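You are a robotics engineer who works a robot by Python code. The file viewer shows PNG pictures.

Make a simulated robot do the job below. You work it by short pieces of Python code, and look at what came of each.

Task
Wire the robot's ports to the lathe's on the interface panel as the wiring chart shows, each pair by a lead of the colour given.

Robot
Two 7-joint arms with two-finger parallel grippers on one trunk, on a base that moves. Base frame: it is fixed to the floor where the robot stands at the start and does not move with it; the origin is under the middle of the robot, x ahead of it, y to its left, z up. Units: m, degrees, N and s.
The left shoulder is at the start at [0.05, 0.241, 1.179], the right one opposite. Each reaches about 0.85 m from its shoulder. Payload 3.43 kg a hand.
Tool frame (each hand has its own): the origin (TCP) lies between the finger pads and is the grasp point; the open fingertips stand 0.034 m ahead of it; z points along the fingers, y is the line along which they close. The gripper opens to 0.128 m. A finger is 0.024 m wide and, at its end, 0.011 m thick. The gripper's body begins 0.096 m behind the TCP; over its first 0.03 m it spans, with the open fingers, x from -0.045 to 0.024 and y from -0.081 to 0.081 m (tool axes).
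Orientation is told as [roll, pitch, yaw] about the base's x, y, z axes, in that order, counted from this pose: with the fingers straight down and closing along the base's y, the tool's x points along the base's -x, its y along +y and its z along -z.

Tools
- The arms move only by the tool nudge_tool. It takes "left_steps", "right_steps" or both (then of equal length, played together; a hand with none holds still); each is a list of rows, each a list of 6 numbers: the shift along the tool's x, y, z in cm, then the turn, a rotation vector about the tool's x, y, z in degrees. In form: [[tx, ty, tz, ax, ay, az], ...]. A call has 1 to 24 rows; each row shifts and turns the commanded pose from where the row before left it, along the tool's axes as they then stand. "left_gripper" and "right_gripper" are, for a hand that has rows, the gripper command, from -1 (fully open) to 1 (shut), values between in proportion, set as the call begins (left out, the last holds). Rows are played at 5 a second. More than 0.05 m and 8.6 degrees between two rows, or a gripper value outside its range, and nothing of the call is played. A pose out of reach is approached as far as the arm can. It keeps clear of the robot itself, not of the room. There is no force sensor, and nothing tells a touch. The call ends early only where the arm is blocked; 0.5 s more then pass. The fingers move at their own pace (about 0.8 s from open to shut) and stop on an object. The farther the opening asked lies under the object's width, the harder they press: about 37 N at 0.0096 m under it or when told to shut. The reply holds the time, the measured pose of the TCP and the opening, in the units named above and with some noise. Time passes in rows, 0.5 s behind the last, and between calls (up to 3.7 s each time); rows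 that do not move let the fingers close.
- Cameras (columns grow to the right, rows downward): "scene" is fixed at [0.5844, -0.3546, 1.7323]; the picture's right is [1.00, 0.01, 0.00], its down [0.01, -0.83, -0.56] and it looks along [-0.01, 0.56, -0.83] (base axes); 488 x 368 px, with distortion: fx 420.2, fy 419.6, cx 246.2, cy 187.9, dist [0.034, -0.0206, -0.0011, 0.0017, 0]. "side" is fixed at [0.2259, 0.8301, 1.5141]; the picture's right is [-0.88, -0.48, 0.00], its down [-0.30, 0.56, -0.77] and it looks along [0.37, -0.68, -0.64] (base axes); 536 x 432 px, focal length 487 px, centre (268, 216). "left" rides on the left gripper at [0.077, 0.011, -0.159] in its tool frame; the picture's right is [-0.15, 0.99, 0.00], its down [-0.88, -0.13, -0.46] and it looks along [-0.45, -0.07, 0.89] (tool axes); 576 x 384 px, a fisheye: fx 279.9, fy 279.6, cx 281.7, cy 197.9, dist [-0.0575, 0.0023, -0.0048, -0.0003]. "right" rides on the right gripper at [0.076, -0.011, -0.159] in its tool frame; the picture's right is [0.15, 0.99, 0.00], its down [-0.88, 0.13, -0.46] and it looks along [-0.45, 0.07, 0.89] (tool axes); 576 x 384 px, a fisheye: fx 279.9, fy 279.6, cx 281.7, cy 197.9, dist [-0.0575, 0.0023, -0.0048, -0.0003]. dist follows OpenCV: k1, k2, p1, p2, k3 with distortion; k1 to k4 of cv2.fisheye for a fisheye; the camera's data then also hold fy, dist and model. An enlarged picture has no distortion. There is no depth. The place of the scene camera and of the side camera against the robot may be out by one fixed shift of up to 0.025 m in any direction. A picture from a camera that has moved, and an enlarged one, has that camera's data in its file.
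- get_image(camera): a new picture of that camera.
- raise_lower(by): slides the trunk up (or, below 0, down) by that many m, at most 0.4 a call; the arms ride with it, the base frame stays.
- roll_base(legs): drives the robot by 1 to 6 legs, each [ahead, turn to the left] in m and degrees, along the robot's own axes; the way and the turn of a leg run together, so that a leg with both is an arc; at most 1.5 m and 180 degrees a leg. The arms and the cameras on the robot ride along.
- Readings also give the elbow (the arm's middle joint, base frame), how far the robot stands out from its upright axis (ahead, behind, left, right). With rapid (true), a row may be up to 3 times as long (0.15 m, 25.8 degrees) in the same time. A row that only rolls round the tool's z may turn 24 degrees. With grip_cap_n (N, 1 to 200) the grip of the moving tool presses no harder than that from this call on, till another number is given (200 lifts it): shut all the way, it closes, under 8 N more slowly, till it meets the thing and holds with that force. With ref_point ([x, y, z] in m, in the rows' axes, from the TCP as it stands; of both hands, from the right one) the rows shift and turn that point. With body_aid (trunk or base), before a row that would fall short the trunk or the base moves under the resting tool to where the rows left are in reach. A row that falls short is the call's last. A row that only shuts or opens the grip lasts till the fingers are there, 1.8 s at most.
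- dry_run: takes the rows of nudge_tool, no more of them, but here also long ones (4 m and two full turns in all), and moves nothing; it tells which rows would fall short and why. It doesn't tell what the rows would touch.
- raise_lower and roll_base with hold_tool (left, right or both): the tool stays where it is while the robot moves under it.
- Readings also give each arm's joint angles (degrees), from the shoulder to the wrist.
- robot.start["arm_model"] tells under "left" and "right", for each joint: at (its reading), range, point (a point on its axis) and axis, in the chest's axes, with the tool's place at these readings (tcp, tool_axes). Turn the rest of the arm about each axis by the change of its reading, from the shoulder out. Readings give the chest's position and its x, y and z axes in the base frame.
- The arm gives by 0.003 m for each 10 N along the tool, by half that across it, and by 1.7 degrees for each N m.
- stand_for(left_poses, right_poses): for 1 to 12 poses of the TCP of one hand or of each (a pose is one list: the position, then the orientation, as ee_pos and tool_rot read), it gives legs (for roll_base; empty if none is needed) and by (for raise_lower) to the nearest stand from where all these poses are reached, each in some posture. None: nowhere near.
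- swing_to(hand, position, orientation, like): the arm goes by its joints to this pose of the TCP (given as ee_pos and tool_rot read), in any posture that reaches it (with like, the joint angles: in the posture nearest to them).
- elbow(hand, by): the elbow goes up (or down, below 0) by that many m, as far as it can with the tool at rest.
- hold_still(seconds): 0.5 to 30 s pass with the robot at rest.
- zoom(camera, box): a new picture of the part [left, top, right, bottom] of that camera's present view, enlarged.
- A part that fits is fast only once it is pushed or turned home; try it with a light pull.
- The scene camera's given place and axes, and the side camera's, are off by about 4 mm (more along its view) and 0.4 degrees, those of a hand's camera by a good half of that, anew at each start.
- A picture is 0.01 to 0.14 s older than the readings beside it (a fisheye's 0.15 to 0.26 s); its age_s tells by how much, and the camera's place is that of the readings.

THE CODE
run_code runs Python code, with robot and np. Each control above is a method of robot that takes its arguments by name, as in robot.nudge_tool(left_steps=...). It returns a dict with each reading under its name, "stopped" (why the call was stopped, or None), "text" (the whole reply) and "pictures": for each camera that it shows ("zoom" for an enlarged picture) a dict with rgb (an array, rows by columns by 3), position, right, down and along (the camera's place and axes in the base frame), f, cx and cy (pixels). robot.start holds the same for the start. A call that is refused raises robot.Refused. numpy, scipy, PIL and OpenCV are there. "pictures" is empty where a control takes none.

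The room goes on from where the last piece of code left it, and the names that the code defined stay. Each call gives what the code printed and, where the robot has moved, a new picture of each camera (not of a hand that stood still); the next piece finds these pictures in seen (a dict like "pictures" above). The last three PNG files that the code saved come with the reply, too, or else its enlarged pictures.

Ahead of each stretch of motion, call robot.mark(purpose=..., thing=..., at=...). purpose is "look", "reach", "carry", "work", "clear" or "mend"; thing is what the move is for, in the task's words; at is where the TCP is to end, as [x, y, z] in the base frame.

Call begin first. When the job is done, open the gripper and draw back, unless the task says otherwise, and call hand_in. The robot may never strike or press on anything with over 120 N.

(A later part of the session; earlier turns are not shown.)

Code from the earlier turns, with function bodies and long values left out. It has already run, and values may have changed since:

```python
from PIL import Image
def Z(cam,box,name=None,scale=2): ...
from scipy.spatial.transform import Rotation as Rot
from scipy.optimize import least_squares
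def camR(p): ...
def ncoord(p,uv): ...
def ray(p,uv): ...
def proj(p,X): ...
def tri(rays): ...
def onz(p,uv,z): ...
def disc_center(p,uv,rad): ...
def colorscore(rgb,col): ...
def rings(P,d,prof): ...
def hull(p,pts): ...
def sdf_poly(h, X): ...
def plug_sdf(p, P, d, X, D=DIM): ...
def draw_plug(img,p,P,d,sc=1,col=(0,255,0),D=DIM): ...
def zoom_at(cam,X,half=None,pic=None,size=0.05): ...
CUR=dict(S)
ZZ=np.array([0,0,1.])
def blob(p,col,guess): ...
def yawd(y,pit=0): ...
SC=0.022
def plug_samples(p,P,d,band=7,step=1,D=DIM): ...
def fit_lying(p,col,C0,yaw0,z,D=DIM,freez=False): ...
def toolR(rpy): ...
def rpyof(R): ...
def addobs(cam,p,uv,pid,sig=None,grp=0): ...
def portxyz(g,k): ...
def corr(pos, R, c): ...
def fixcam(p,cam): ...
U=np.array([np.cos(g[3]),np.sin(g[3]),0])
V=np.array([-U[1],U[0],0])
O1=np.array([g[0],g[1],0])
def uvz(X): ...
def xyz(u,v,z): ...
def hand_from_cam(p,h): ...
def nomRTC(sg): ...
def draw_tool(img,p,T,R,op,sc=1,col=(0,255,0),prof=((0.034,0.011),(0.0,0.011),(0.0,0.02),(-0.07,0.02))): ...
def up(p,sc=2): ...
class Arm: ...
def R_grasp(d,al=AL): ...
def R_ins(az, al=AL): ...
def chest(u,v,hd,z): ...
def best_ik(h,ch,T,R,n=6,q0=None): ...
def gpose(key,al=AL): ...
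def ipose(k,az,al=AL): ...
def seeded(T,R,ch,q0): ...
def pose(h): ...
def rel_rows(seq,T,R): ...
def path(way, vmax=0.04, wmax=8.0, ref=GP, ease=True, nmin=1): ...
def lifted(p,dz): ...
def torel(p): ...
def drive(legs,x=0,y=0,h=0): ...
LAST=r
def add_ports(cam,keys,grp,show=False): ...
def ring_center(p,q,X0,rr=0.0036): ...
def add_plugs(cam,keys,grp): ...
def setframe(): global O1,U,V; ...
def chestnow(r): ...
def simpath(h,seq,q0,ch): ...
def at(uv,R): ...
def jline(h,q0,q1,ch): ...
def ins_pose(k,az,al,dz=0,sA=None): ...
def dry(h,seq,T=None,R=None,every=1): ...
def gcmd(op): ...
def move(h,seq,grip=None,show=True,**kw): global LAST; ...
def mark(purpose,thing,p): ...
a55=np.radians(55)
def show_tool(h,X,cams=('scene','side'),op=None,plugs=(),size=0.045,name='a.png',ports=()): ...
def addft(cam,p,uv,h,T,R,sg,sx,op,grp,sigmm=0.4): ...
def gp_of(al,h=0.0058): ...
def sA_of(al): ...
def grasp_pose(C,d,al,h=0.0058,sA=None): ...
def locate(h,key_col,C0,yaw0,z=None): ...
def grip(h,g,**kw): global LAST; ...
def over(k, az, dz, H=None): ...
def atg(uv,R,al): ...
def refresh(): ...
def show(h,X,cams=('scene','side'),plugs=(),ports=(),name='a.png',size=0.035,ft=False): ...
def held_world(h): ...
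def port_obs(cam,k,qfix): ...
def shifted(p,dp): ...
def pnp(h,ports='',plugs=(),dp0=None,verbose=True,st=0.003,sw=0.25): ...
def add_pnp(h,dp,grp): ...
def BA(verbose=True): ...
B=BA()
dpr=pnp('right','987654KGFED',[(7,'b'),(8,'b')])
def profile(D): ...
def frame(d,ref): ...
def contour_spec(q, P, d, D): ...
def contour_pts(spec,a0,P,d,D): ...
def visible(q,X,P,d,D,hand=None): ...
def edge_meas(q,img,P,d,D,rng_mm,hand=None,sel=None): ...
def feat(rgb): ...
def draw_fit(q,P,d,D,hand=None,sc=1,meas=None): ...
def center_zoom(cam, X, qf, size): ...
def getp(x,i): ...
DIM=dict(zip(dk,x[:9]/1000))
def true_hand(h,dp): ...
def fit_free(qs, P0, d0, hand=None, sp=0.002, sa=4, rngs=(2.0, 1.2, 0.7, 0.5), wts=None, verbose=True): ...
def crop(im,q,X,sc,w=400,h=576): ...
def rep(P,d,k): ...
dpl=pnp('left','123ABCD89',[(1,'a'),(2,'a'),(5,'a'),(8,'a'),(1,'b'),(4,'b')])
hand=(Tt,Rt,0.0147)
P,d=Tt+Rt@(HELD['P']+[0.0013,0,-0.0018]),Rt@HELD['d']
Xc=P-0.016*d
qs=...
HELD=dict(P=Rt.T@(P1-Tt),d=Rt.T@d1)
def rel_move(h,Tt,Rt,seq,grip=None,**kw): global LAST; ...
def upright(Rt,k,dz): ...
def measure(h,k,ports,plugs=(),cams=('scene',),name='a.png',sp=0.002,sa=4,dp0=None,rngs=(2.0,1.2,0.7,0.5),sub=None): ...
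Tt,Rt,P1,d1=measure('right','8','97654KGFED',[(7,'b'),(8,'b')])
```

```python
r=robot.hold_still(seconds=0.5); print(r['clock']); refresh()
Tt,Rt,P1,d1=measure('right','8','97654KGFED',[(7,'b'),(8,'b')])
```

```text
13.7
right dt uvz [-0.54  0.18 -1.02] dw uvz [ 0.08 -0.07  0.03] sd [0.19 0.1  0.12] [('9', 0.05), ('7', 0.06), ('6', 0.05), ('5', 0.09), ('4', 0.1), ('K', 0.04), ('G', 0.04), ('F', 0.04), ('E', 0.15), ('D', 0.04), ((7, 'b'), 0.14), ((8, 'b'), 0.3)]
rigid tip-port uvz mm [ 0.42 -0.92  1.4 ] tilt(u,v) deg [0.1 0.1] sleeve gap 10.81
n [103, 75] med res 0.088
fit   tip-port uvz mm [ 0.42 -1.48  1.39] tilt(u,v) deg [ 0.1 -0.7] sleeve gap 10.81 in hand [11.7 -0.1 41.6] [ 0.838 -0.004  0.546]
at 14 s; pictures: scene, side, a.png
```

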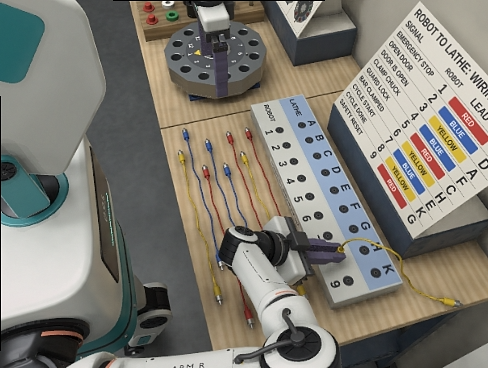

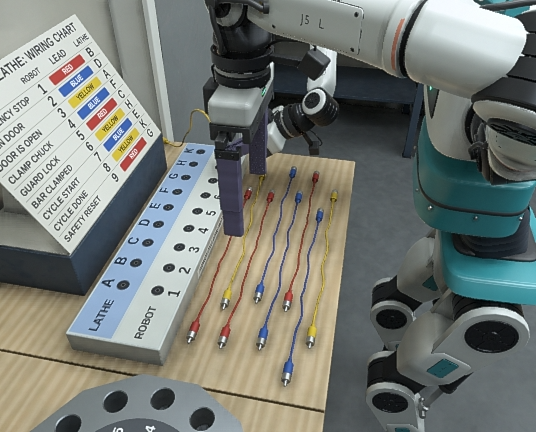

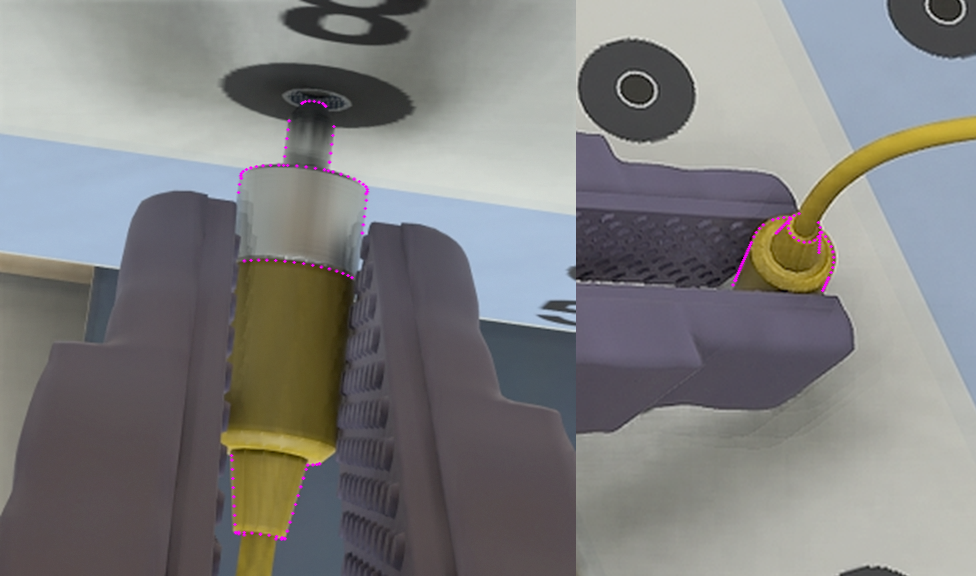

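```python
def insert_seq(Rt,k,over=0.002,pre=0.0008):
    s=[upright(Rt,k,dz) for dz in(DIM['pin']+pre,DIM['pin']-0.001,0.004,0.0005,-over)]
    return s+[s[-1]]*2
HELD=dict(P=np.array([0.0115,0,0.0418]),d=np.array([0.832,0,0.5547]))
seq=insert_seq(Rt,'8')
mark('work','yellow lead, plug into port 8',seq[-1])
rel_move('right',Tt,Rt,seq); CMD=seq[-1]
Tt,Rt,P1,d1=measure('right','8','97654KGFED',[(7,'b'),(8,'b')])
print('hand - command',(Tt+Rt@HELD['P']-CMD[0]-CMD[1]@HELD['P'])*1000)
```

```text
t 15.1 open 0.0134 stopped None q [100.0, 14.2, -125.8, 112.9, -152.2, 77.0, -57.2]
right dt uvz [ 0.88  0.65 -0.63] dw uvz [ 0.01 -0.12 -0.03] sd [0.19 0.1  0.12] [('9', 0.04), ('7', 0.02), ('6', 0.09), ('5', 0.2), ('4', 0.0), ('K', 0.05), ('G', 0.0), ('F', 0.11), ('E', 0.04), ('D', 0.07), ((7, 'b'), 0.09), ((8, 'b'), 0.38)]
rigid tip-port uvz mm [-0.08 -0.41 -4.68] tilt(u,v) deg [-0.   0.5] sleeve gap 4.73
n [90, 77] med res 0.087
fit   tip-port uvz mm [-0.08 -0.76 -4.7 ] tilt(u,v) deg [ 0.  -0.5] sleeve gap 4.72 in hand [11.6  0.  41.6] [ 0.841 -0.001  0.541]
hand - command [-0.4902 -0.0766  6.7308]
at 15 s; pictures: scene, right, side, a.png
```

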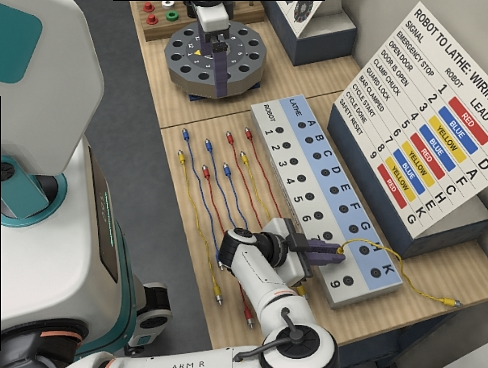

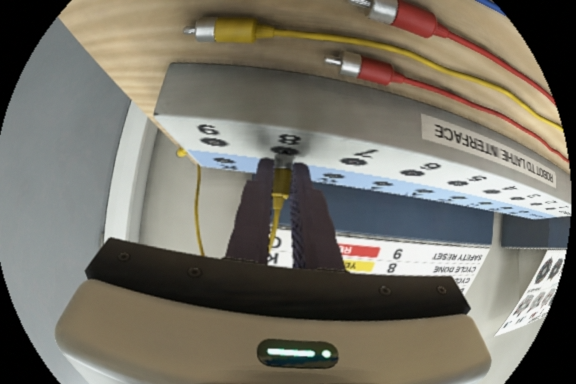

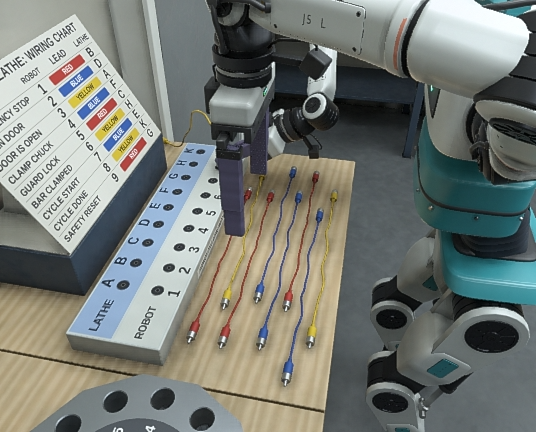

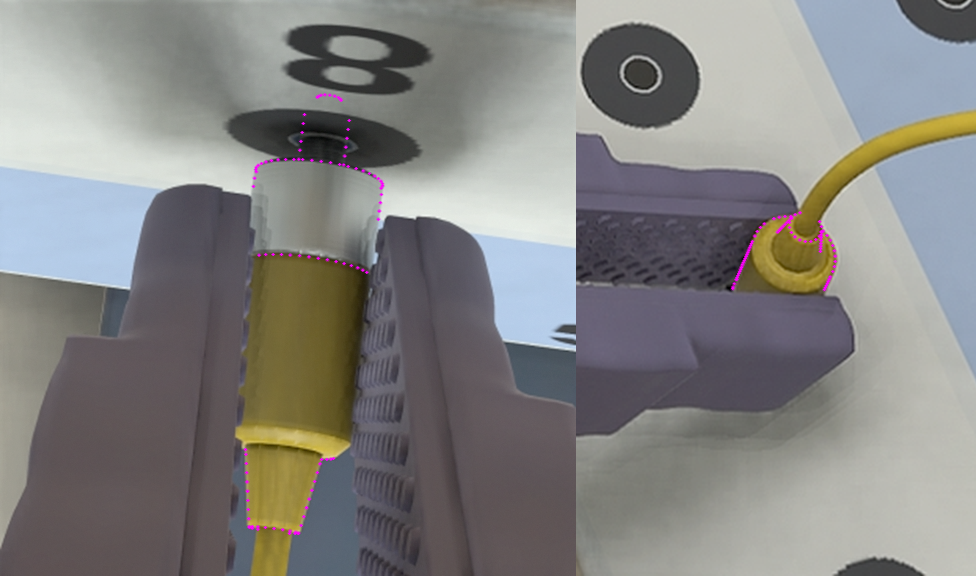

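```python
def push(h,Rt,dz,n=2,hold=2,grip=None):
    global LAST
    t=Rt.T@np.array([0,0,-dz])*100/n
    a_={h+'_steps':[[float(t[0]),float(t[1]),float(t[2]),0,0,0]]*n+[[0]*6]*hold}
    if grip is not None: a_[h+'_gripper']=grip
    LAST=robot.nudge_tool(**a_); print('t',LAST['clock'],'open',LAST[h+'_opening'],'stopped',LAST['stopped']); refresh()
push('right',Rt,0.003)
Tt,Rt,P1,d1=measure('right','8','97654KGFED',[(7,'b'),(8,'b')])
```

```text
t 16.0 open 0.0134 stopped None
right dt uvz [ 0.61  0.14 -1.23] dw uvz [ 0.1  -0.1  -0.03] sd [0.19 0.1  0.12] [('9', 0.09), ('7', 0.01), ('6', 0.11), ('5', 0.17), ('4', 0.15), ('K', 0.07), ('G', 0.02), ('F', 0.05), ('E', 0.14), ('D', 0.02), ((7, 'b'), 0.17), ((8, 'b'), 0.32)]
rigid tip-port uvz mm [-0.06 -0.25 -8.93] tilt(u,v) deg [-0.   0.4] sleeve gap 0.48
n [91, 78] med res 0.098
fit   tip-port uvz mm [-0.06 -0.75 -8.9 ] tilt(u,v) deg [ 0.  -0.6] sleeve gap 0.51 in hand [11.7  0.  41.5] [ 0.842 -0.002  0.54 ]
at 16 s; pictures: scene, right, side, a.png
```

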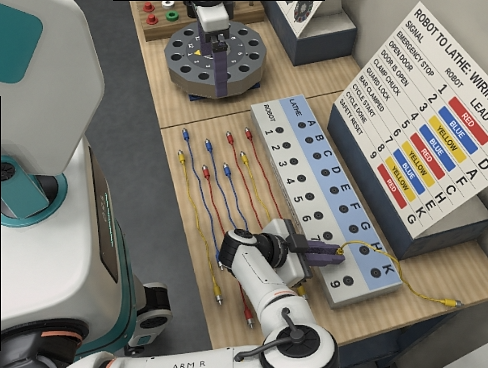

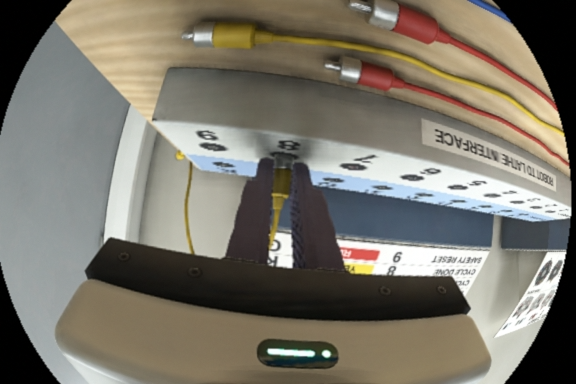

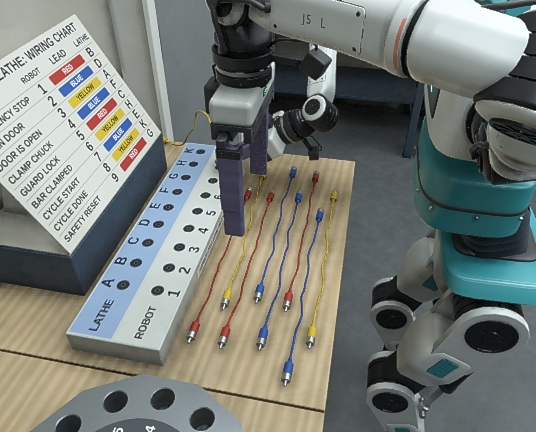

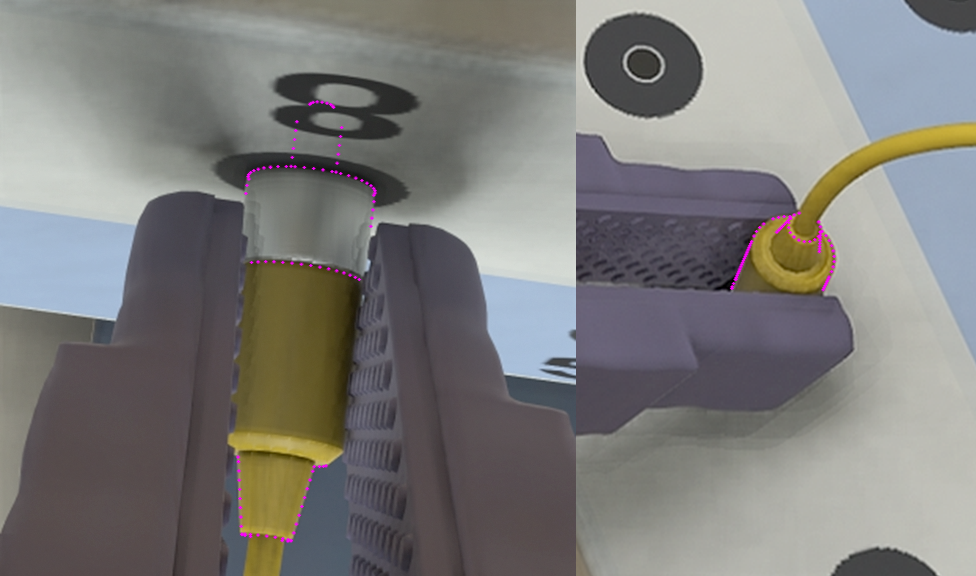

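```python
print(LAST['text'])
push('right',Rt,0.0015,n=1)
print(LAST['text'])
Tt,Rt,P1,d1=measure('right','8','97654KGFED',[(7,'b'),(8,'b')])
```

```text
clock: 16.0
left_ee_pos: [0.5097, 0.3875, 1.1464]
left_tool_rot: [0.0, 0.0, 17.0]
left_opening: 0.128
left_joint angles: [-17.7, 129.1, 31.8, 102.0, 127.9, -90.1, 29.2]
left_elbow: [0.2143, 0.4358, 1.3704]
right_ee_pos: [0.7613, 0.0489, 0.9186]
right_tool_rot: [0.0, -56.7, 16.6]
right_opening: 0.0134
right_joint angles: [99.6, 14.0, -126.1, 112.6, -152.6, 76.9, -57.0]
right_elbow: [0.6536, -0.243, 1.2182]
right joints allow a turn about the tool's z of: [250.0, -140.0]
trunk travel left (down, up): [-0.35, 0.051]
robot x, y, heading: [0.2278, -0.0523, 17.1]
stands out: [0.574, 0.28, 0.549, 0.365]
chest position: [0.2285, -0.0568, 1.18]
chest axes: [[0.9568, 0.2908, 0.0013], [-0.2908, 0.9568, 0.0002], [-0.0012, -0.0006, 1.0]]
t 16.9 open 0.0134 stopped None
clock: 16.9
left_ee_pos: [0.5095, 0.3874, 1.1464]
left_tool_rot: [0.0, 0.0, 17.0]
left_opening: 0.128
left_joint angles: [-17.7, 129.1, 31.8, 102.0, 127.9, -90.1, 29.2]
left_elbow: [0.2143, 0.4358, 1.3704]
right_ee_pos: [0.7612, 0.0489, 0.9186]
right_tool_rot: [0.0, -56.8, 16.6]
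right_opening: 0.0134
right_joint angles: [99.5, 14.0, -126.1, 112.6, -152.7, 77.0, -56.9]
right_elbow: [0.6536, -0.243, 1.2182]
right joints allow a turn about the tool's z of: [250.0, -140.0]
trunk travel left (down, up): [-0.35, 0.051]
robot x, y, heading: [0.2278, -0.0523, 17.1]
stands out: [0.574, 0.28, 0.549, 0.364]
chest position: [0.2283, -0.0568, 1.18]
chest axes: [[0.9568, 0.2908, 0.0015], [-0.2908, 0.9568, 0.0002], [-0.0014, -0.0006, 1.0]]
right dt uvz [ 0.57  0.11 -1.2 ] dw uvz [ 0.09 -0.09 -0.04] sd [0.19 0.1  0.12] [('9', 0.06), ('7', 0.03), ('6', 0.08), ('5', 0.22), ('4', 0.11), ('K', 0.05), ('G', 0.01), ('F', 0.02), ('E', 0.08), ('D', 0.05), ((7, 'b'), 0.25), ((8, 'b'), 0.31)]
rigid tip-port uvz mm [-0.07 -0.29 -8.91] tilt(u,v) deg [-0.   0.5] sleeve gap 0.50
n [91, 77] med res 0.092
fit   tip-port uvz mm [-0.11 -0.71 -8.89] tilt(u,v) deg [-0.  -0.4] sleeve gap 0.53 in hand [11.6  0.  41.6] [ 0.841 -0.     0.541]
at 17 s; pictures: scene, side, a.png
```

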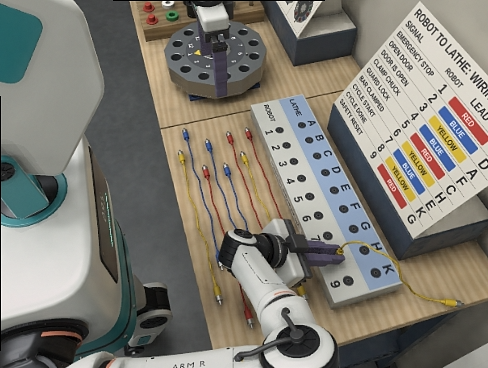

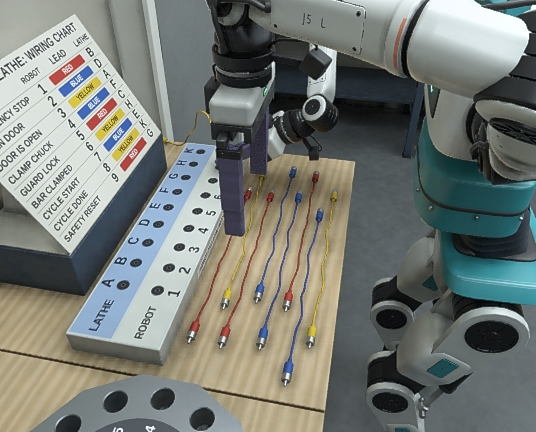

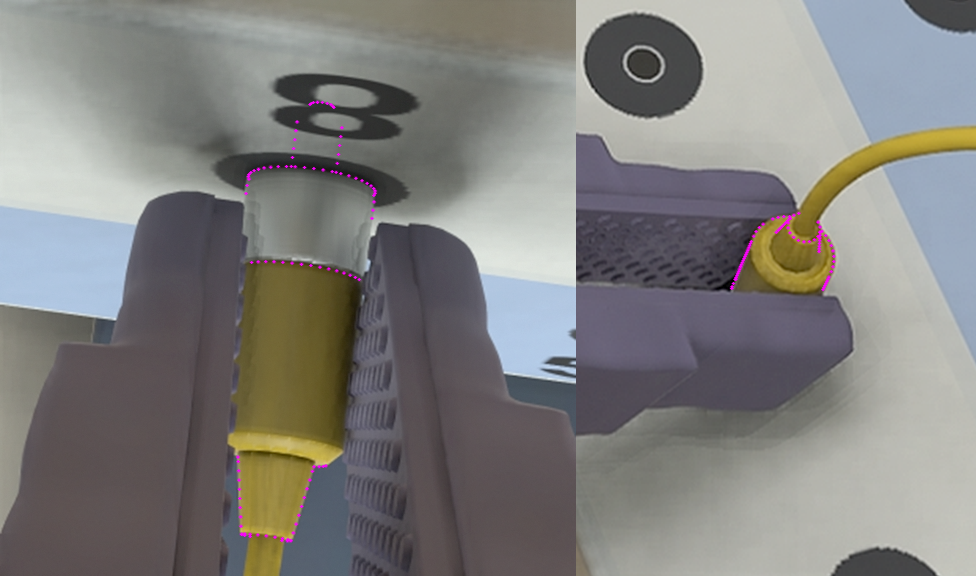

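```python
push('right',Rt,-0.0082,n=2)
Tt,Rt,P1,d1=measure('right','8','97654KGFED',[(7,'b'),(8,'b')]); print(LAST['right_tool_rot'])
```

```text
t 17.9 open 0.0134 stopped None
right dt uvz [-0.1   2.73 -1.14] dw uvz [ 0.13 -0.09 -0.08] sd [0.19 0.1  0.12] [('9', 0.07), ('7', 0.01), ('6', 0.19), ('5', 0.03), ('4', 0.05), ('K', 0.05), ('G', 0.03), ('F', 0.04), ('E', 0.09), ('D', 0.05), ((7, 'b'), 0.3), ((8, 'b'), 0.3)]
rigid tip-port uvz mm [ 0.01 -0.33 -8.91] tilt(u,v) deg [-0.  -0.3] sleeve gap 0.51
n [91, 76] med res 0.098
fit   tip-port uvz mm [ 0.07 -0.92 -8.85] tilt(u,v) deg [ 0.2 -1.6] sleeve gap 0.56 in hand [11.7 -0.  41.4] [ 0.844 -0.005  0.537]
[0.1, -55.9, 16.8]
at 18 s; pictures: scene, side, a.png
```

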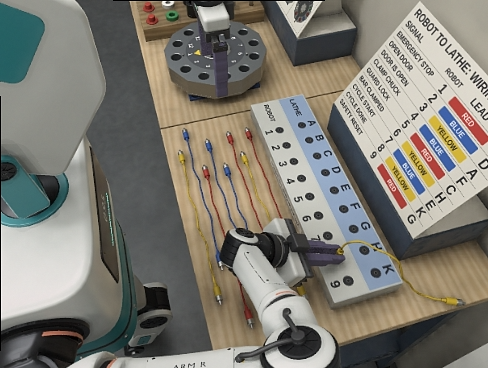

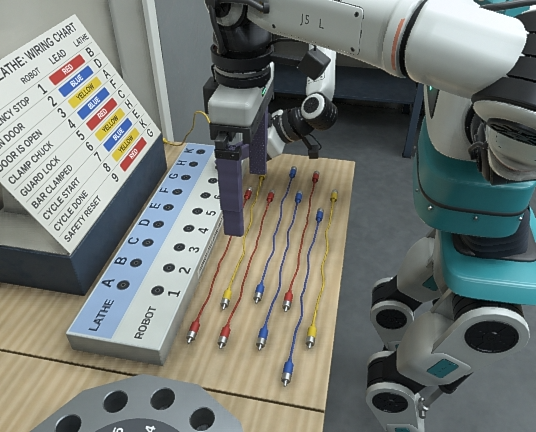

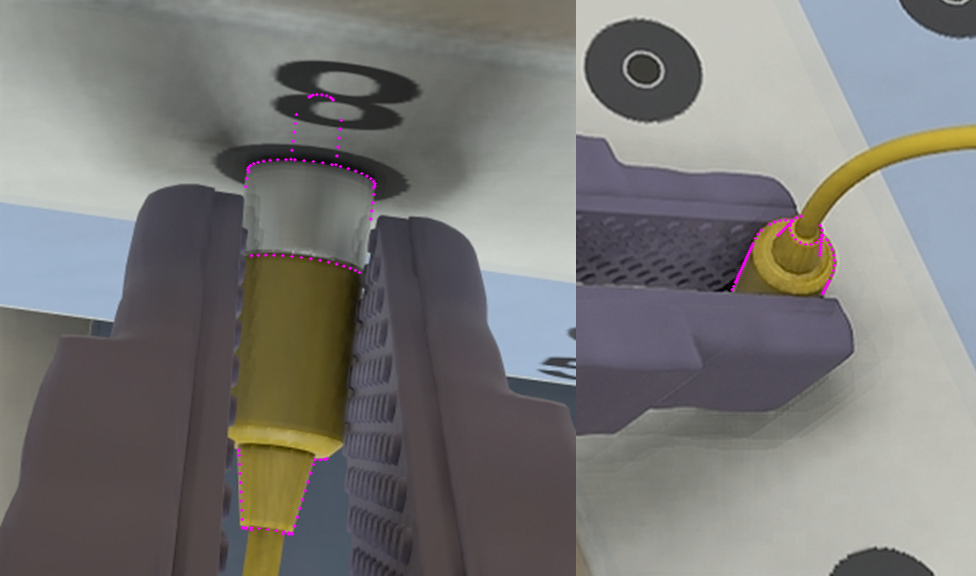

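```python
def find_lying(col,guess_px,yaw0,cam='scene',z=None,name='a.png'):
    z=z or B['zp']; X=onz(fixcam(CUR[cam],cam),guess_px,z); q=fixcam(zoom_at(cam,X,size=0.03),cam)
    b=blob(q,col,proj(q,X)[0]); C,yw,e=fit_lying(q,col,onz(q,b,z),yaw0,z,DIM); d=yawd(yw)
    Image.fromarray(draw_fit(q,C+SC*d,d,DIM,None,2)).save(name)
    print('C uvz',uvz(C),'pin az (from -V to +U)',np.degrees(np.arctan2(d@U,-d@V)).round(1),'e',round(e,2)); return C,d
C9,d9=find_lying('Y',(448,301),np.radians(-15))
sS=fixcam(CUR['scene'],'scene')
for uv in[(487,297),(460,306),(400,325),(290,360)]: print(uvz(onz(sS,uv,0.838)))
p=Z('scene',[330,200,488,330],'b.png',2); p=Z('side',[150,90,270,180],'c.png',2)
```

```text
C uvz [0.5407 0.2057 0.8454] pin az (from -V to +U) 154.9 e 0.17
[0.5534 0.2913 0.838 ]
[0.5548 0.2238 0.838 ]
[0.5558 0.0802 0.838 ]
[ 0.5571 -0.1665  0.838 ]
at 18 s; pictures: a.png, b.png, c.png
```

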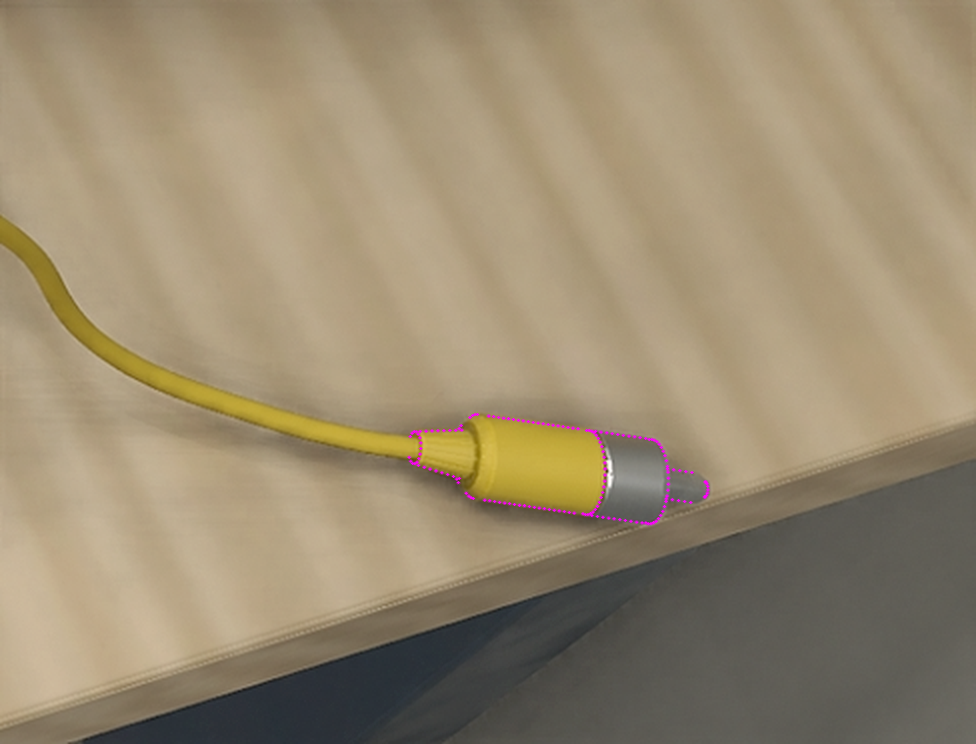

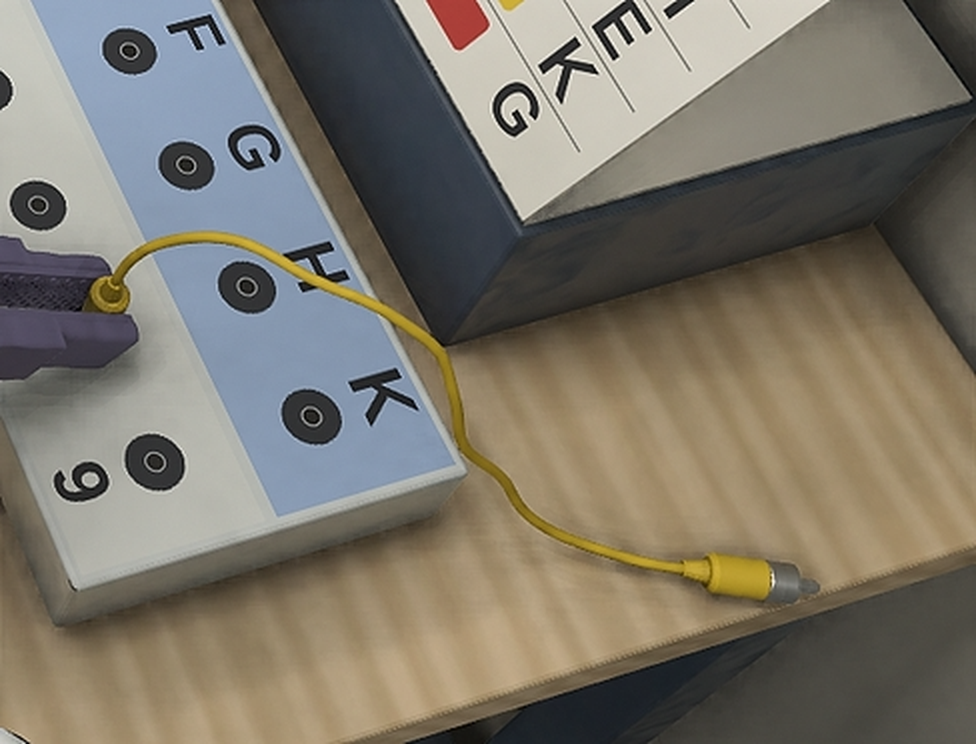

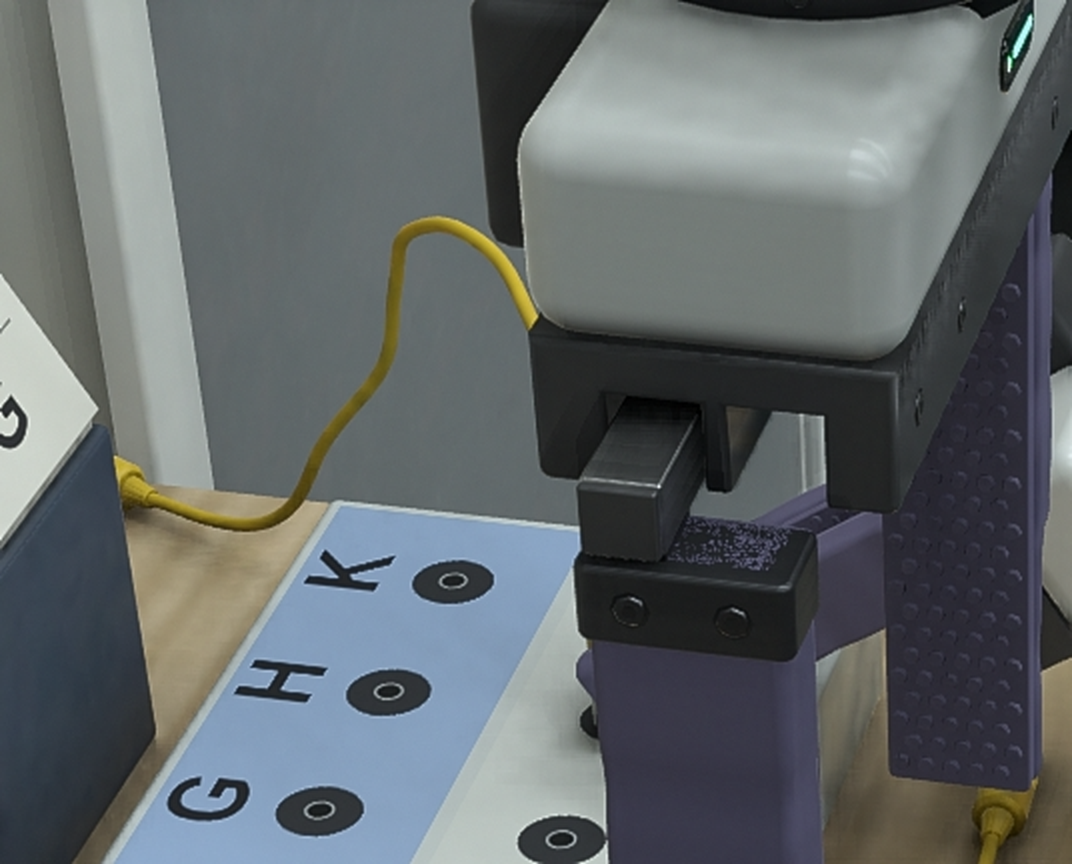

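```python
pS=fixcam(Z('scene',[330,200,488,330]),'scene'); pD=fixcam(Z('side',[150,90,270,180]),'side')
cS=np.array([(113,283),(130,258),(160,241),(200,237),(245,245),(290,268),(330,290),(380,306),(415,330),(441,353),(453,390),(461,440),(480,460),(505,485),(520,512),(560,537),(620,558),(685,569)])/2
cD=np.array([(535,325),(510,275),(480,240),(440,222),(410,232),(397,260),(392,320),(382,372),(350,410),(322,450),(305,495),(275,519),(240,525),(190,513),(152,497)])/2
def dense(c,n=300):
    s=np.r_[0,np.cumsum(np.linalg.norm(np.diff(c,axis=0),axis=1))]; t=np.linspace(0,s[-1],n); return np.stack([np.interp(t,s,c[:,i]) for i in range(c.shape[1])],1)
rD=[ray(pD,u) for u in dense(cD)]
for u in cS:
    r1=ray(pS,u); es=[tri([r1,r2]) for r2 in rD]; e=np.array([x[1][0] for x in es]); idx=[i for i in range(len(e)) if e[i]==e[max(0,i-15):i+15].min() and e[i]<0.002]
    print(u,[uvz(es[i][0]).round(3).tolist() for i in idx])
print('stand top corner',tri([ray(pS,(520/2,232/2)),ray(pD,(106/2,428/2))]),uvz(tri([ray(pS,(520/2,232/2)),ray(pD,(106/2,428/2))])[0]))
print('board corner',uvz(tri([ray(pS,(524/2,220/2)),ray(pD,(98/2,410/2))])[0]),'foot',uvz(onz(pS,(447/2,343/2),0.838)))
X0=tri([ray(pS,(524/2,220/2)),ray(pD,(98/2,410/2))])[0]; o,d=ray(fixcam(CUR['side'],'side'),(76,14)); X1=o+d*((X0-o)@U)/(d@U); print('board top K end',uvz(X1))
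T,R=hand_from_cam(CUR['right'],'right'); q=fixcam(CUR['right'],'right')
for uv in[(106,238),(86,277),(465,278),(470,312),(84,282),(55,345),(490,350)]:
    o,d=ray(q,uv); o=R.T@(o-T); d=R.T@d; print(uv,o+d*(0.024-o[0])/d[0])
```

```text
[ 56.5 141.5] []
[ 65. 129.] []
[ 80.  120.5] []
[100.  118.5] []
[122.5 122.5] [[0.418, 0.025, 0.988]]
[145. 134.] [[0.431, 0.035, 0.991]]
[165. 145.] [[0.443, 0.044, 0.991]]
[190. 153.] [[0.453, 0.058, 0.991], [0.442, 0.073, 0.96], [0.437, 0.08, 0.946], [0.428, 0.094, 0.92]]
[207.5 165. ] [[0.462, 0.069, 0.983], [0.458, 0.075, 0.972], [0.442, 0.096, 0.926], [0.436, 0.107, 0.907]]
[220.5 176.5] [[0.47, 0.075, 0.978], [0.445, 0.116, 0.899]]
[226.5 195. ] [[0.482, 0.076, 0.972], [0.478, 0.083, 0.96], [0.464, 0.105, 0.912], [0.457, 0.116, 0.893]]
[230.5 220. ] [[0.497, 0.073, 0.966], [0.485, 0.095, 0.922], [0.475, 0.113, 0.89]]
[240. 230.] [[0.504, 0.078, 0.963], [0.496, 0.093, 0.932], [0.49, 0.103, 0.912], [0.483, 0.117, 0.885]]
[252.5 242.5] [[0.513, 0.085, 0.957], [0.507, 0.095, 0.935], [0.496, 0.117, 0.892], [0.492, 0.125, 0.877]]
[260. 256.] [[0.522, 0.087, 0.953], [0.516, 0.099, 0.928], [0.506, 0.119, 0.889], [0.504, 0.124, 0.879]]
[280.  268.5] [[0.532, 0.099, 0.944], [0.511, 0.145, 0.856]]
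[310. 279.] [[0.523, 0.167, 0.848]]
[342.5 284.5] [[0.534, 0.189, 0.846]]
stand top corner (array([0.9375, 0.072 , 0.9378]), [np.float64(0.0005265155785985609), np.float64(0.0005265155785985007)]) [0.4217 0.1471 0.9378]
board corner [0.42   0.1476 0.944 ] foot [0.4215 0.1514 0.838 ]
board top K end [0.42   0.2948 1.2049]
(106, 238) [ 0.024  -0.0635 -0.1001]
(86, 277) [ 0.024  -0.0605 -0.1193]
(465, 278) [ 0.024   0.0686 -0.1007]
(470, 312) [ 0.024   0.0602 -0.1187]
(84, 282) [ 0.024  -0.0601 -0.1214]
(55, 345) [ 0.024  -0.058  -0.1451]
(490, 350) [ 0.024   0.0608 -0.1368]
at 18 s; pictures: 473_zoom.png, 474_zoom.png
```

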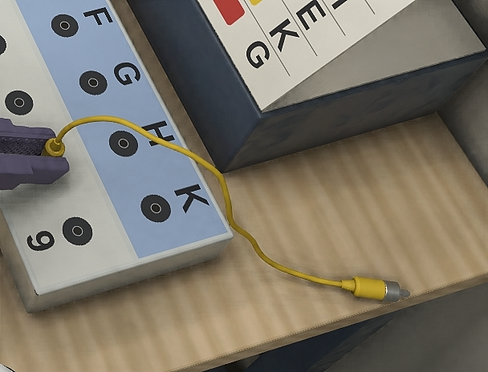

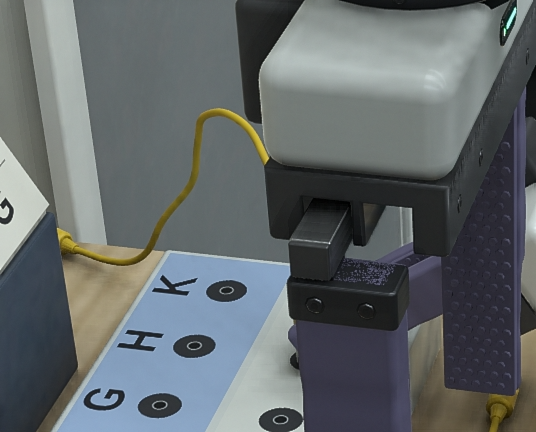

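```python
def boxpts(lo,hi,st=0.008):
    ax=[np.linspace(a,b,max(2,int(np.ceil((b-a)/st))+1)) for a,b in zip(lo,hi)]
    G=np.stack(np.meshgrid(*ax,indexing='ij'),-1).reshape(-1,3); on=((G==np.array(lo))|(G==np.array(hi))).any(1); return G[on]
def cylpts(r,z0,z1): return np.array([[r*np.cos(t),r*np.sin(t),z] for z in np.arange(z0,z1,0.01) for t in np.linspace(0,2*np.pi,24,endpoint=False)])
def hand_parts(h,op):
    sy=1 if h=='left' else -1; f=[]
    for sg in(-1,1):
        for z0,z1,t in((-0.008,0.0334,0.0115),(-0.098,-0.008,0.0175)):
            ys=sorted([sg*op/2,sg*(op/2+t)]); f.append(boxpts([-0.0123,ys[0],z0],[0.011,ys[1],z1],0.005))
    return dict(fing=np.vstack(f),body=np.vstack([boxpts([-0.024,-0.066,-0.15],[0.024,0.066,-0.096]),boxpts([-0.046,-0.028,-0.16],[-0.02,0.028,-0.105]),cylpts(0.046,-0.285,-0.15)]),
                cam=np.vstack([boxpts([0.058,sy*.0114-.024,-0.2],[0.112,sy*.0114+.024,-0.148]),boxpts([0.04,-.01,-0.2],[0.06,.01,-0.17])]))
def sdbox(Q,lo,hi):
    q=np.maximum(np.array(lo)-Q,Q-np.array(hi)); return np.linalg.norm(np.maximum(q,0),axis=1)+np.minimum(q.max(1),0)
def touvz(X): return np.c_[(X-O1)@U,(X-O1)@V,X[:,2]]
ZT=B['zp']-0.00735; ZP=B['g'][2]
from scipy.spatial import cKDTree
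CAB={}
def envd(Q):
    ch_=np.maximum(sdbox(Q,[-0.015,0.146,0],[0.423,0.36,1.21]),(Q[:,2]-0.946)*0.5-(Q[:,1]-0.146)*0.866)
    out=dict(table=sdbox(Q,[-1,-0.306,0],[0.556,0.36,ZT]),panel=sdbox(Q,[-0.113,-0.049,0],[0.487,0.113,ZP]),chart=ch_,turret=np.maximum(np.hypot(Q[:,0]+0.34,Q[:,1]+0.087)-0.15,Q[:,2]-0.93),
        chart2=sdbox(Q,[-0.6,0.13,0],[-0.14,0.36,1.2]))
    for k,c in CAB.items(): out[k]=cKDTree(dense(c,200)).query(Q)[0]-0.002
    return out
def clear(h,seq,op,start=None,thr=0.03,skip=()):
    parts=hand_parts(h,op); res={}; full=[]
    for i,s in enumerate(seq):
        pv_=seq[i-1] if i else start
        if pv_ is not None:
            for a_ in(1/3,2/3): full.append((i,pv_[0]*(1-a_)+s[0]*a_,pv_[1]@Rot.from_rotvec(Rot.from_matrix(pv_[1].T@s[1]).as_rotvec()*a_).as_matrix()))
        full.append((i,)+tuple(s))
    for i,T,R in full:
        for pn,pts in parts.items():
            for en,d in envd(touvz(T+pts@R.T)).items():
                m=d.min()
                if (pn,en) not in res or m<res[pn,en][0]: res[pn,en]=(m,i)
    return ', '.join(f'{a}-{b} {m*1000:.0f}mm@{i}' for (a,b),(m,i) in res.items() if m<thr and b not in skip)+f' (of {len(seq)})'
CAB['y9']=np.array([(0.393,0,0.885),(0.393,0,0.925),(0.4,0.008,0.965),(0.418,0.025,0.988),(0.443,0.044,0.991),(0.47,0.075,0.978),(0.482,0.078,0.96),(0.485,0.095,0.922),(0.496,0.117,0.892),(0.511,0.145,0.856),(0.523,0.167,0.848)])
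def azd(az): return -V*np.cos(np.radians(az))+U*np.sin(np.radians(az))
for al in(50,55,58):
    for az in(155,165,172):
        gb=grasp_pose(C9,azd(az),np.radians(al)); print(al,az,clear('right',[lifted(gb,.06),lifted(gb,.03),gb],0.032,skip=('table',)))
def rollz(R,a): return R@Rot.from_euler('z',a,degrees=True).as_matrix()
gb=grasp_pose(C9,azd(165),a55)
def slerp(Ra,Rb,f): return Ra@Rot.from_rotvec(Rot.from_matrix(Ra.T@Rb).as_rotvec()*f).as_matrix()
for sg in(1,-1):
    Re=rollz(gb[1],180)
    w1=(Tt-0.02*V+0.025*ZZ,Rt); w2=atg((0.47,-0.03,1.0),rollz(slerp(Rt,Re,.35),sg*60),a55); w3=atg((0.54,0.1,0.99),rollz(slerp(Rt,Re,.7),sg*130),a55)
    seq=path([(Tt,Rt),w1,w2,w3,lifted(gb,.06),lifted(gb,.025)],ref=gp_of(a55),wmax=8.2)
    print(sg,len(seq),dry('right',seq+[gb],Tt,Rt),clear('right',seq,0.032,(Tt,Rt)))
```

```text
50 155 fing-y9 29mm@2, body-chart 15mm@2, body-y9 -1mm@2 (of 3)
50 165 fing-y9 26mm@2, body-y9 -0mm@2 (of 3)
50 172 fing-y9 24mm@2, body-y9 8mm@2 (of 3)
55 155 body-chart 15mm@2, body-y9 6mm@2 (of 3)
55 165 fing-y9 27mm@2, body-y9 4mm@2 (of 3)
55 172 fing-y9 25mm@2, body-y9 12mm@2 (of 3)
58 155 body-chart 17mm@2, body-y9 15mm@2 (of 3)
58 165 fing-y9 28mm@2, body-y9 13mm@2 (of 3)
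58 172 fing-y9 26mm@2, body-y9 17mm@2 (of 3)
1 27 every row is in reach fing-table 27mm@26, fing-panel 11mm@0, fing-y9 14mm@0, body-y9 17mm@26 (of 27)
-1 25 right hand would fall short: row 7, 8, 9, 10, 11, 12, 13 (row 7: joint 3, 7 at its end (1 is at the shoulder); short by 0.009 m and 3.0 degrees; another posture of the arm reaches the last pose; with body_aid the robot looks for a place from which the rows are in reach) fing-table 27mm@24, fing-panel 11mm@0, fing-y9 14mm@0, body-y9 17mm@24 (of 25)
at 18 s; pictures: scene, side
```

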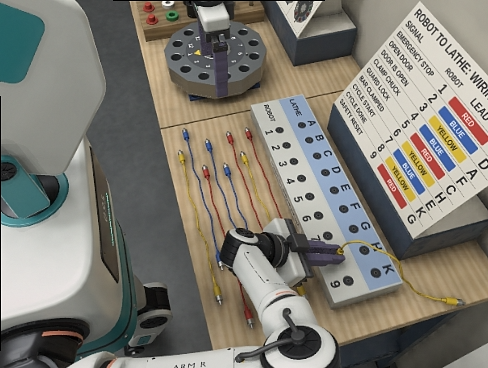

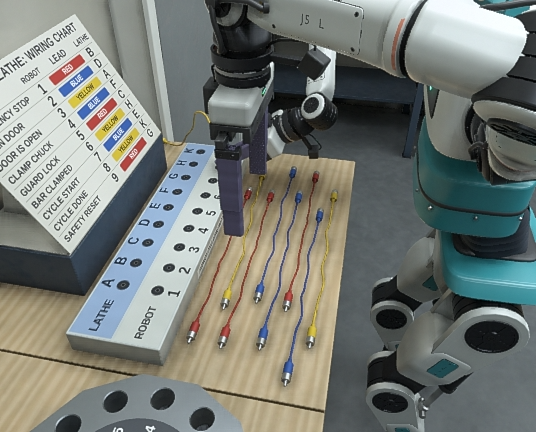

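```python
def go(h,seq,start,grip=None,hold=2,lead=0):
    global LAST
    rows=[[0.]*6]*lead+rel_rows(seq,*start)
    rows+=[[0.]*6]*(min(hold,24-len(rows)) if len(rows)<=24 else hold)
    for i in range(0,len(rows),24):
        a_={h+'_steps':rows[i:i+24]}
        if grip is not None and i==0: a_[h+'_gripper']=grip
        LAST=robot.nudge_tool(**a_)
        if LAST['stopped']: print('STOPPED',LAST['text']); break
    refresh(); T,R=hand_from_cam(CUR[h],h); e=T-seq[-1][0]
    print(f"t={LAST['clock']} rows={len(rows)} err={(np.array([e@U,e@V,e[2]])*1000).round(1)} rot={np.degrees(Rot.from_matrix(seq[-1][1].T@R).magnitude()):.2f} open={LAST[h+'_opening']} q={LAST[h+'_joint angles']}")
    return not LAST['stopped']
gb=grasp_pose(C9,azd(168),a55); Re=rollz(gb[1],180)
w1=(Tt-0.025*V+0.03*ZZ,Rt); w2=atg((0.47,-0.03,1.0),rollz(slerp(Rt,Re,.35),65),a55); w3=atg((0.54,0.1,0.985),rollz(slerp(Rt,Re,.7),135),a55)
s1=path([(Tt,Rt),w1],vmax=0.025); s2=path([w1,w2,w3,(lifted(gb,.06)[0],rollz(gb[1],-8)),lifted(gb,.025)],ref=gp_of(a55),wmax=8.3,ease=False)
print(len(s1),len(s2),dry('right',s1+s2+[gb],Tt,Rt),clear('right',s1+s2,0.034,(Tt,Rt)))
mark('clear','yellow lead, plug in port 8',w1)
if go('right',s1,(Tt,Rt),grip=gcmd(0.034),hold=0,lead=1):
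    mark('reach','yellow lead, plug for port K',gb)
    go('right',s2,w1)
```

```text
3 23 every row is in reach fing-table 27mm@25, fing-panel 8mm@0, fing-y9 15mm@0, body-y9 19mm@25 (of 26)
t=19.6 rows=4 err=[-1.  -0.   2.7] rot=0.35 open=0.0344 q=[103.7, 15.3, -123.3, 119.5, -148.4, 80.9, -57.4]
t=24.9 rows=24 err=[-0.9 -0.3  3.1] rot=0.36 open=0.0344 q=[77.7, 11.4, -77.6, 37.6, -128.8, 59.0, 44.4]
at 25 s; pictures: scene, right, side
```

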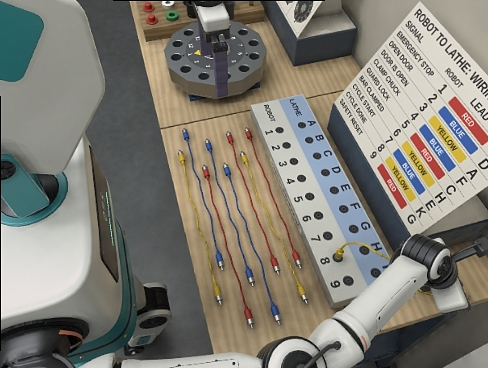

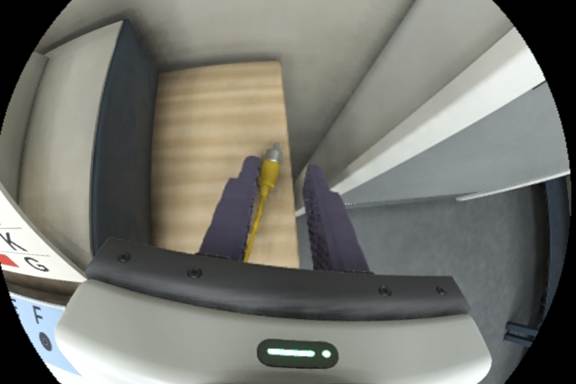

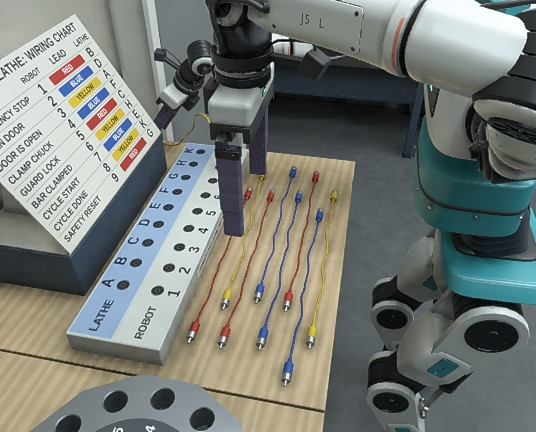

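```python
def hover_fit(h,col,C0,d0,px=None,name='a.png',op=None):
    T,R=hand_from_cam(CUR[h],h); hand=(T,R,op or LAST[h+'_opening'])
    if px is not None: C0=onz(fixcam(CUR[h],h),px,C0[2])
    q=fixcam(zoom_at(h,C0,half=42),h)
    b=blob(q,col,proj(q,C0)[0]); C,yw,e=fit_lying(q,col,onz(q,b,C0[2]),np.arctan2(d0[1],d0[0]),C0[2],DIM); d=yawd(yw)
    P1,d1=fit_free([q],C+SC*d,d,hand,sp=0.004,sa=3,rngs=(1.2,0.7,0.5,0.5)); C1=P1-SC*d1
    print('on plane',uvz(C).round(4),'az',np.degrees(np.arctan2(d@U,-d@V)).round(1),'| free',uvz(C1).round(4),'az',np.degrees(np.arctan2(d1@U,-d1@V)).round(1),'pitch',np.degrees(d1[2]).round(1))
    Image.fromarray(draw_fit(q,P1,d1,DIM,hand,1.5)).save(name)
    return T,R,C,C1,d1
T,R,C,C1,d1=hover_fit('right','Y',C9,d9,px=(269,172))
p=Z('scene',[320,220,420,300],'b.png',2)
o,d=ray(fixcam(CUR['right'],'right'),(220,63)); print('bench back edge',uvz(o+d*(ZT-o[2])/d[2]))
```

```text
n [162] med res 0.078
on plane [0.5331 0.2199 0.8454] az 161.5 | free [0.533  0.2196 0.8466] az 161.4 pitch -0.5
bench back edge [0.4903 0.3481 0.8381]
at 25 s; pictures: a.png, b.png
```

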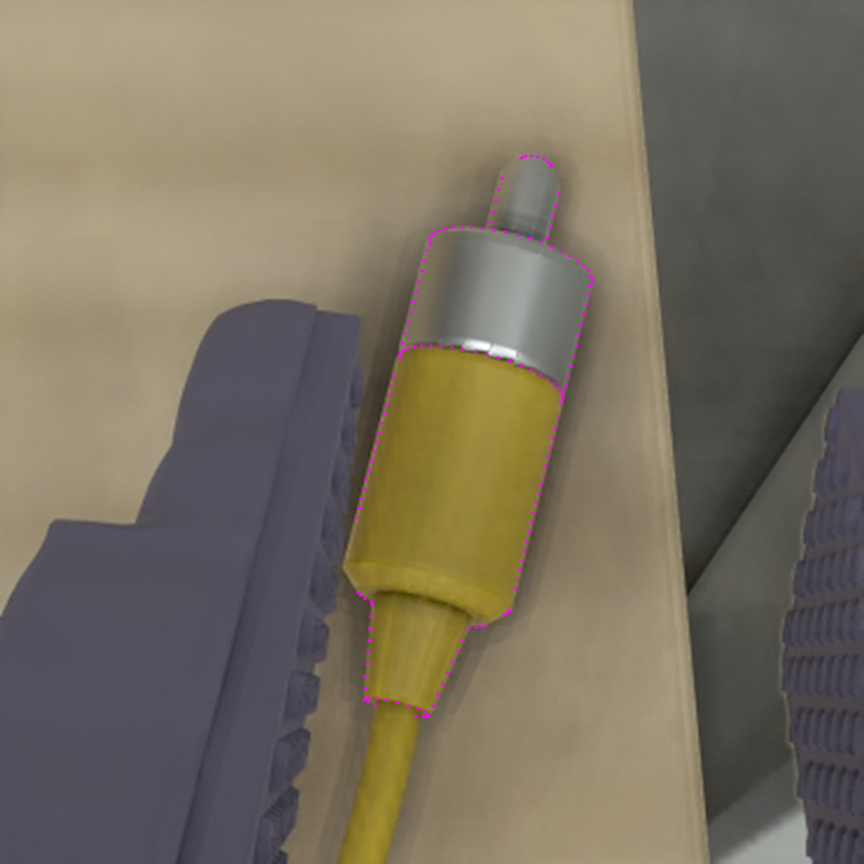

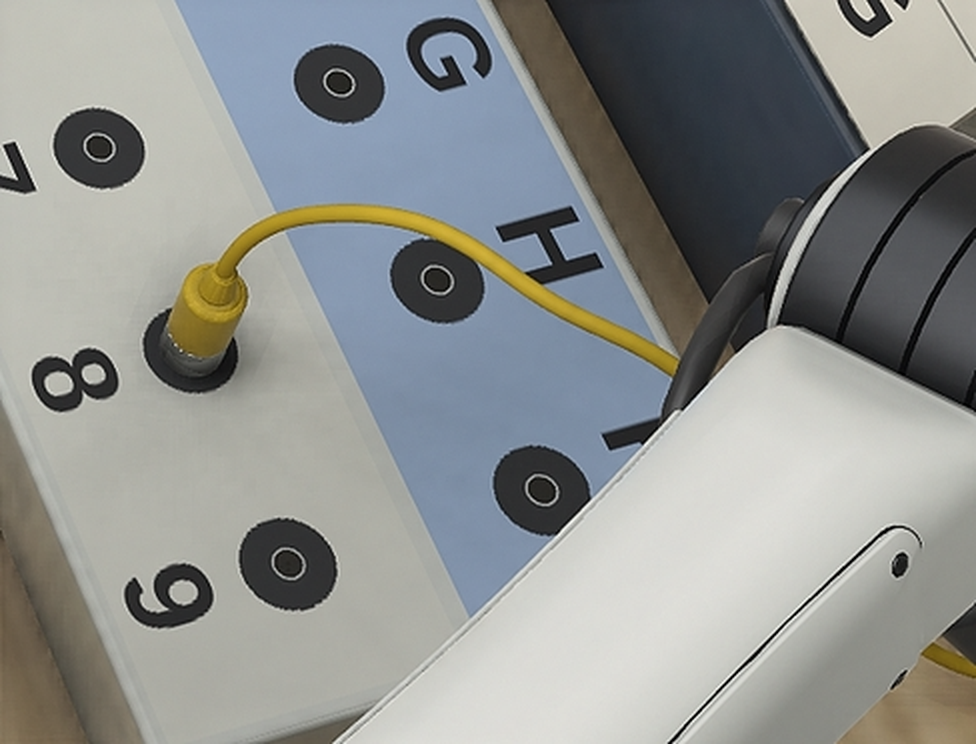

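```python
def set_held(h,C,d,T,R):
    global HELD
    P=R.T@(C+SC*d-T); dd=R.T@d; P[1]=0; dd[1]=0; dd/=np.linalg.norm(dd)
    Cc=R.T@(C-T); Cc[1]=0; HELD=dict(P=Cc+SC*dd,d=dd)
def held_fit(h,name='a.png',rngs=(2.0,1.2,0.7,0.5),sp=0.002,sa=4):
    global HELD
    T,R=hand_from_cam(CUR[h],h); hand=(T,R,0.0147); P,d=T+R@HELD['P'],R@HELD['d']
    q=fixcam(zoom_at(h,P-0.016*d,half=42),h); P1,d1=fit_free([q],P,d,hand,sp,sa,rngs)
    print('held: planned',(HELD['P']*1000).round(1),HELD['d'].round(3),'seen',(R.T@(P1-T)*1000).round(1),(R.T@d1).round(3))
    Image.fromarray(draw_fit(q,P1,d1,DIM,hand)).save(name); HELD=dict(P=R.T@(P1-T),d=R.T@d1)
Cg=0.25*C+0.75*C1
gb=grasp_pose(Cg,azd(167),a55)
seq=path([(T,R),lifted(gb,0.012),gb],vmax=0.015); print(dry('right',seq,T,R),clear('right',seq,0.034,(T,R)))
mark('reach','yellow lead, plug for port K',gb)
go('right',seq,(T,R),hold=0); grip('right',1.0); refresh()
set_held('right',Cg,azd(167),*gb); held_fit('right')
```

```text
every row is in reach fing-table 3mm@3, body-chart 25mm@2, body-y9 12mm@3 (of 4)
t=26.9 rows=4 err=[1.1 0.6 1. ] rot=0.18 open=0.0344 q=[79.5, -2.9, -85.7, 9.2, -115.3, 49.7, 33.3]
t 27.9 opening 0.0132 None
n [75] med res 0.107
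held: planned [10.7  0.  42.5] [0.819 0.    0.574] seen [12.1 -0.7 36.9] [0.592 0.027 0.805]
at 28 s; pictures: scene, right, side, a.png
```

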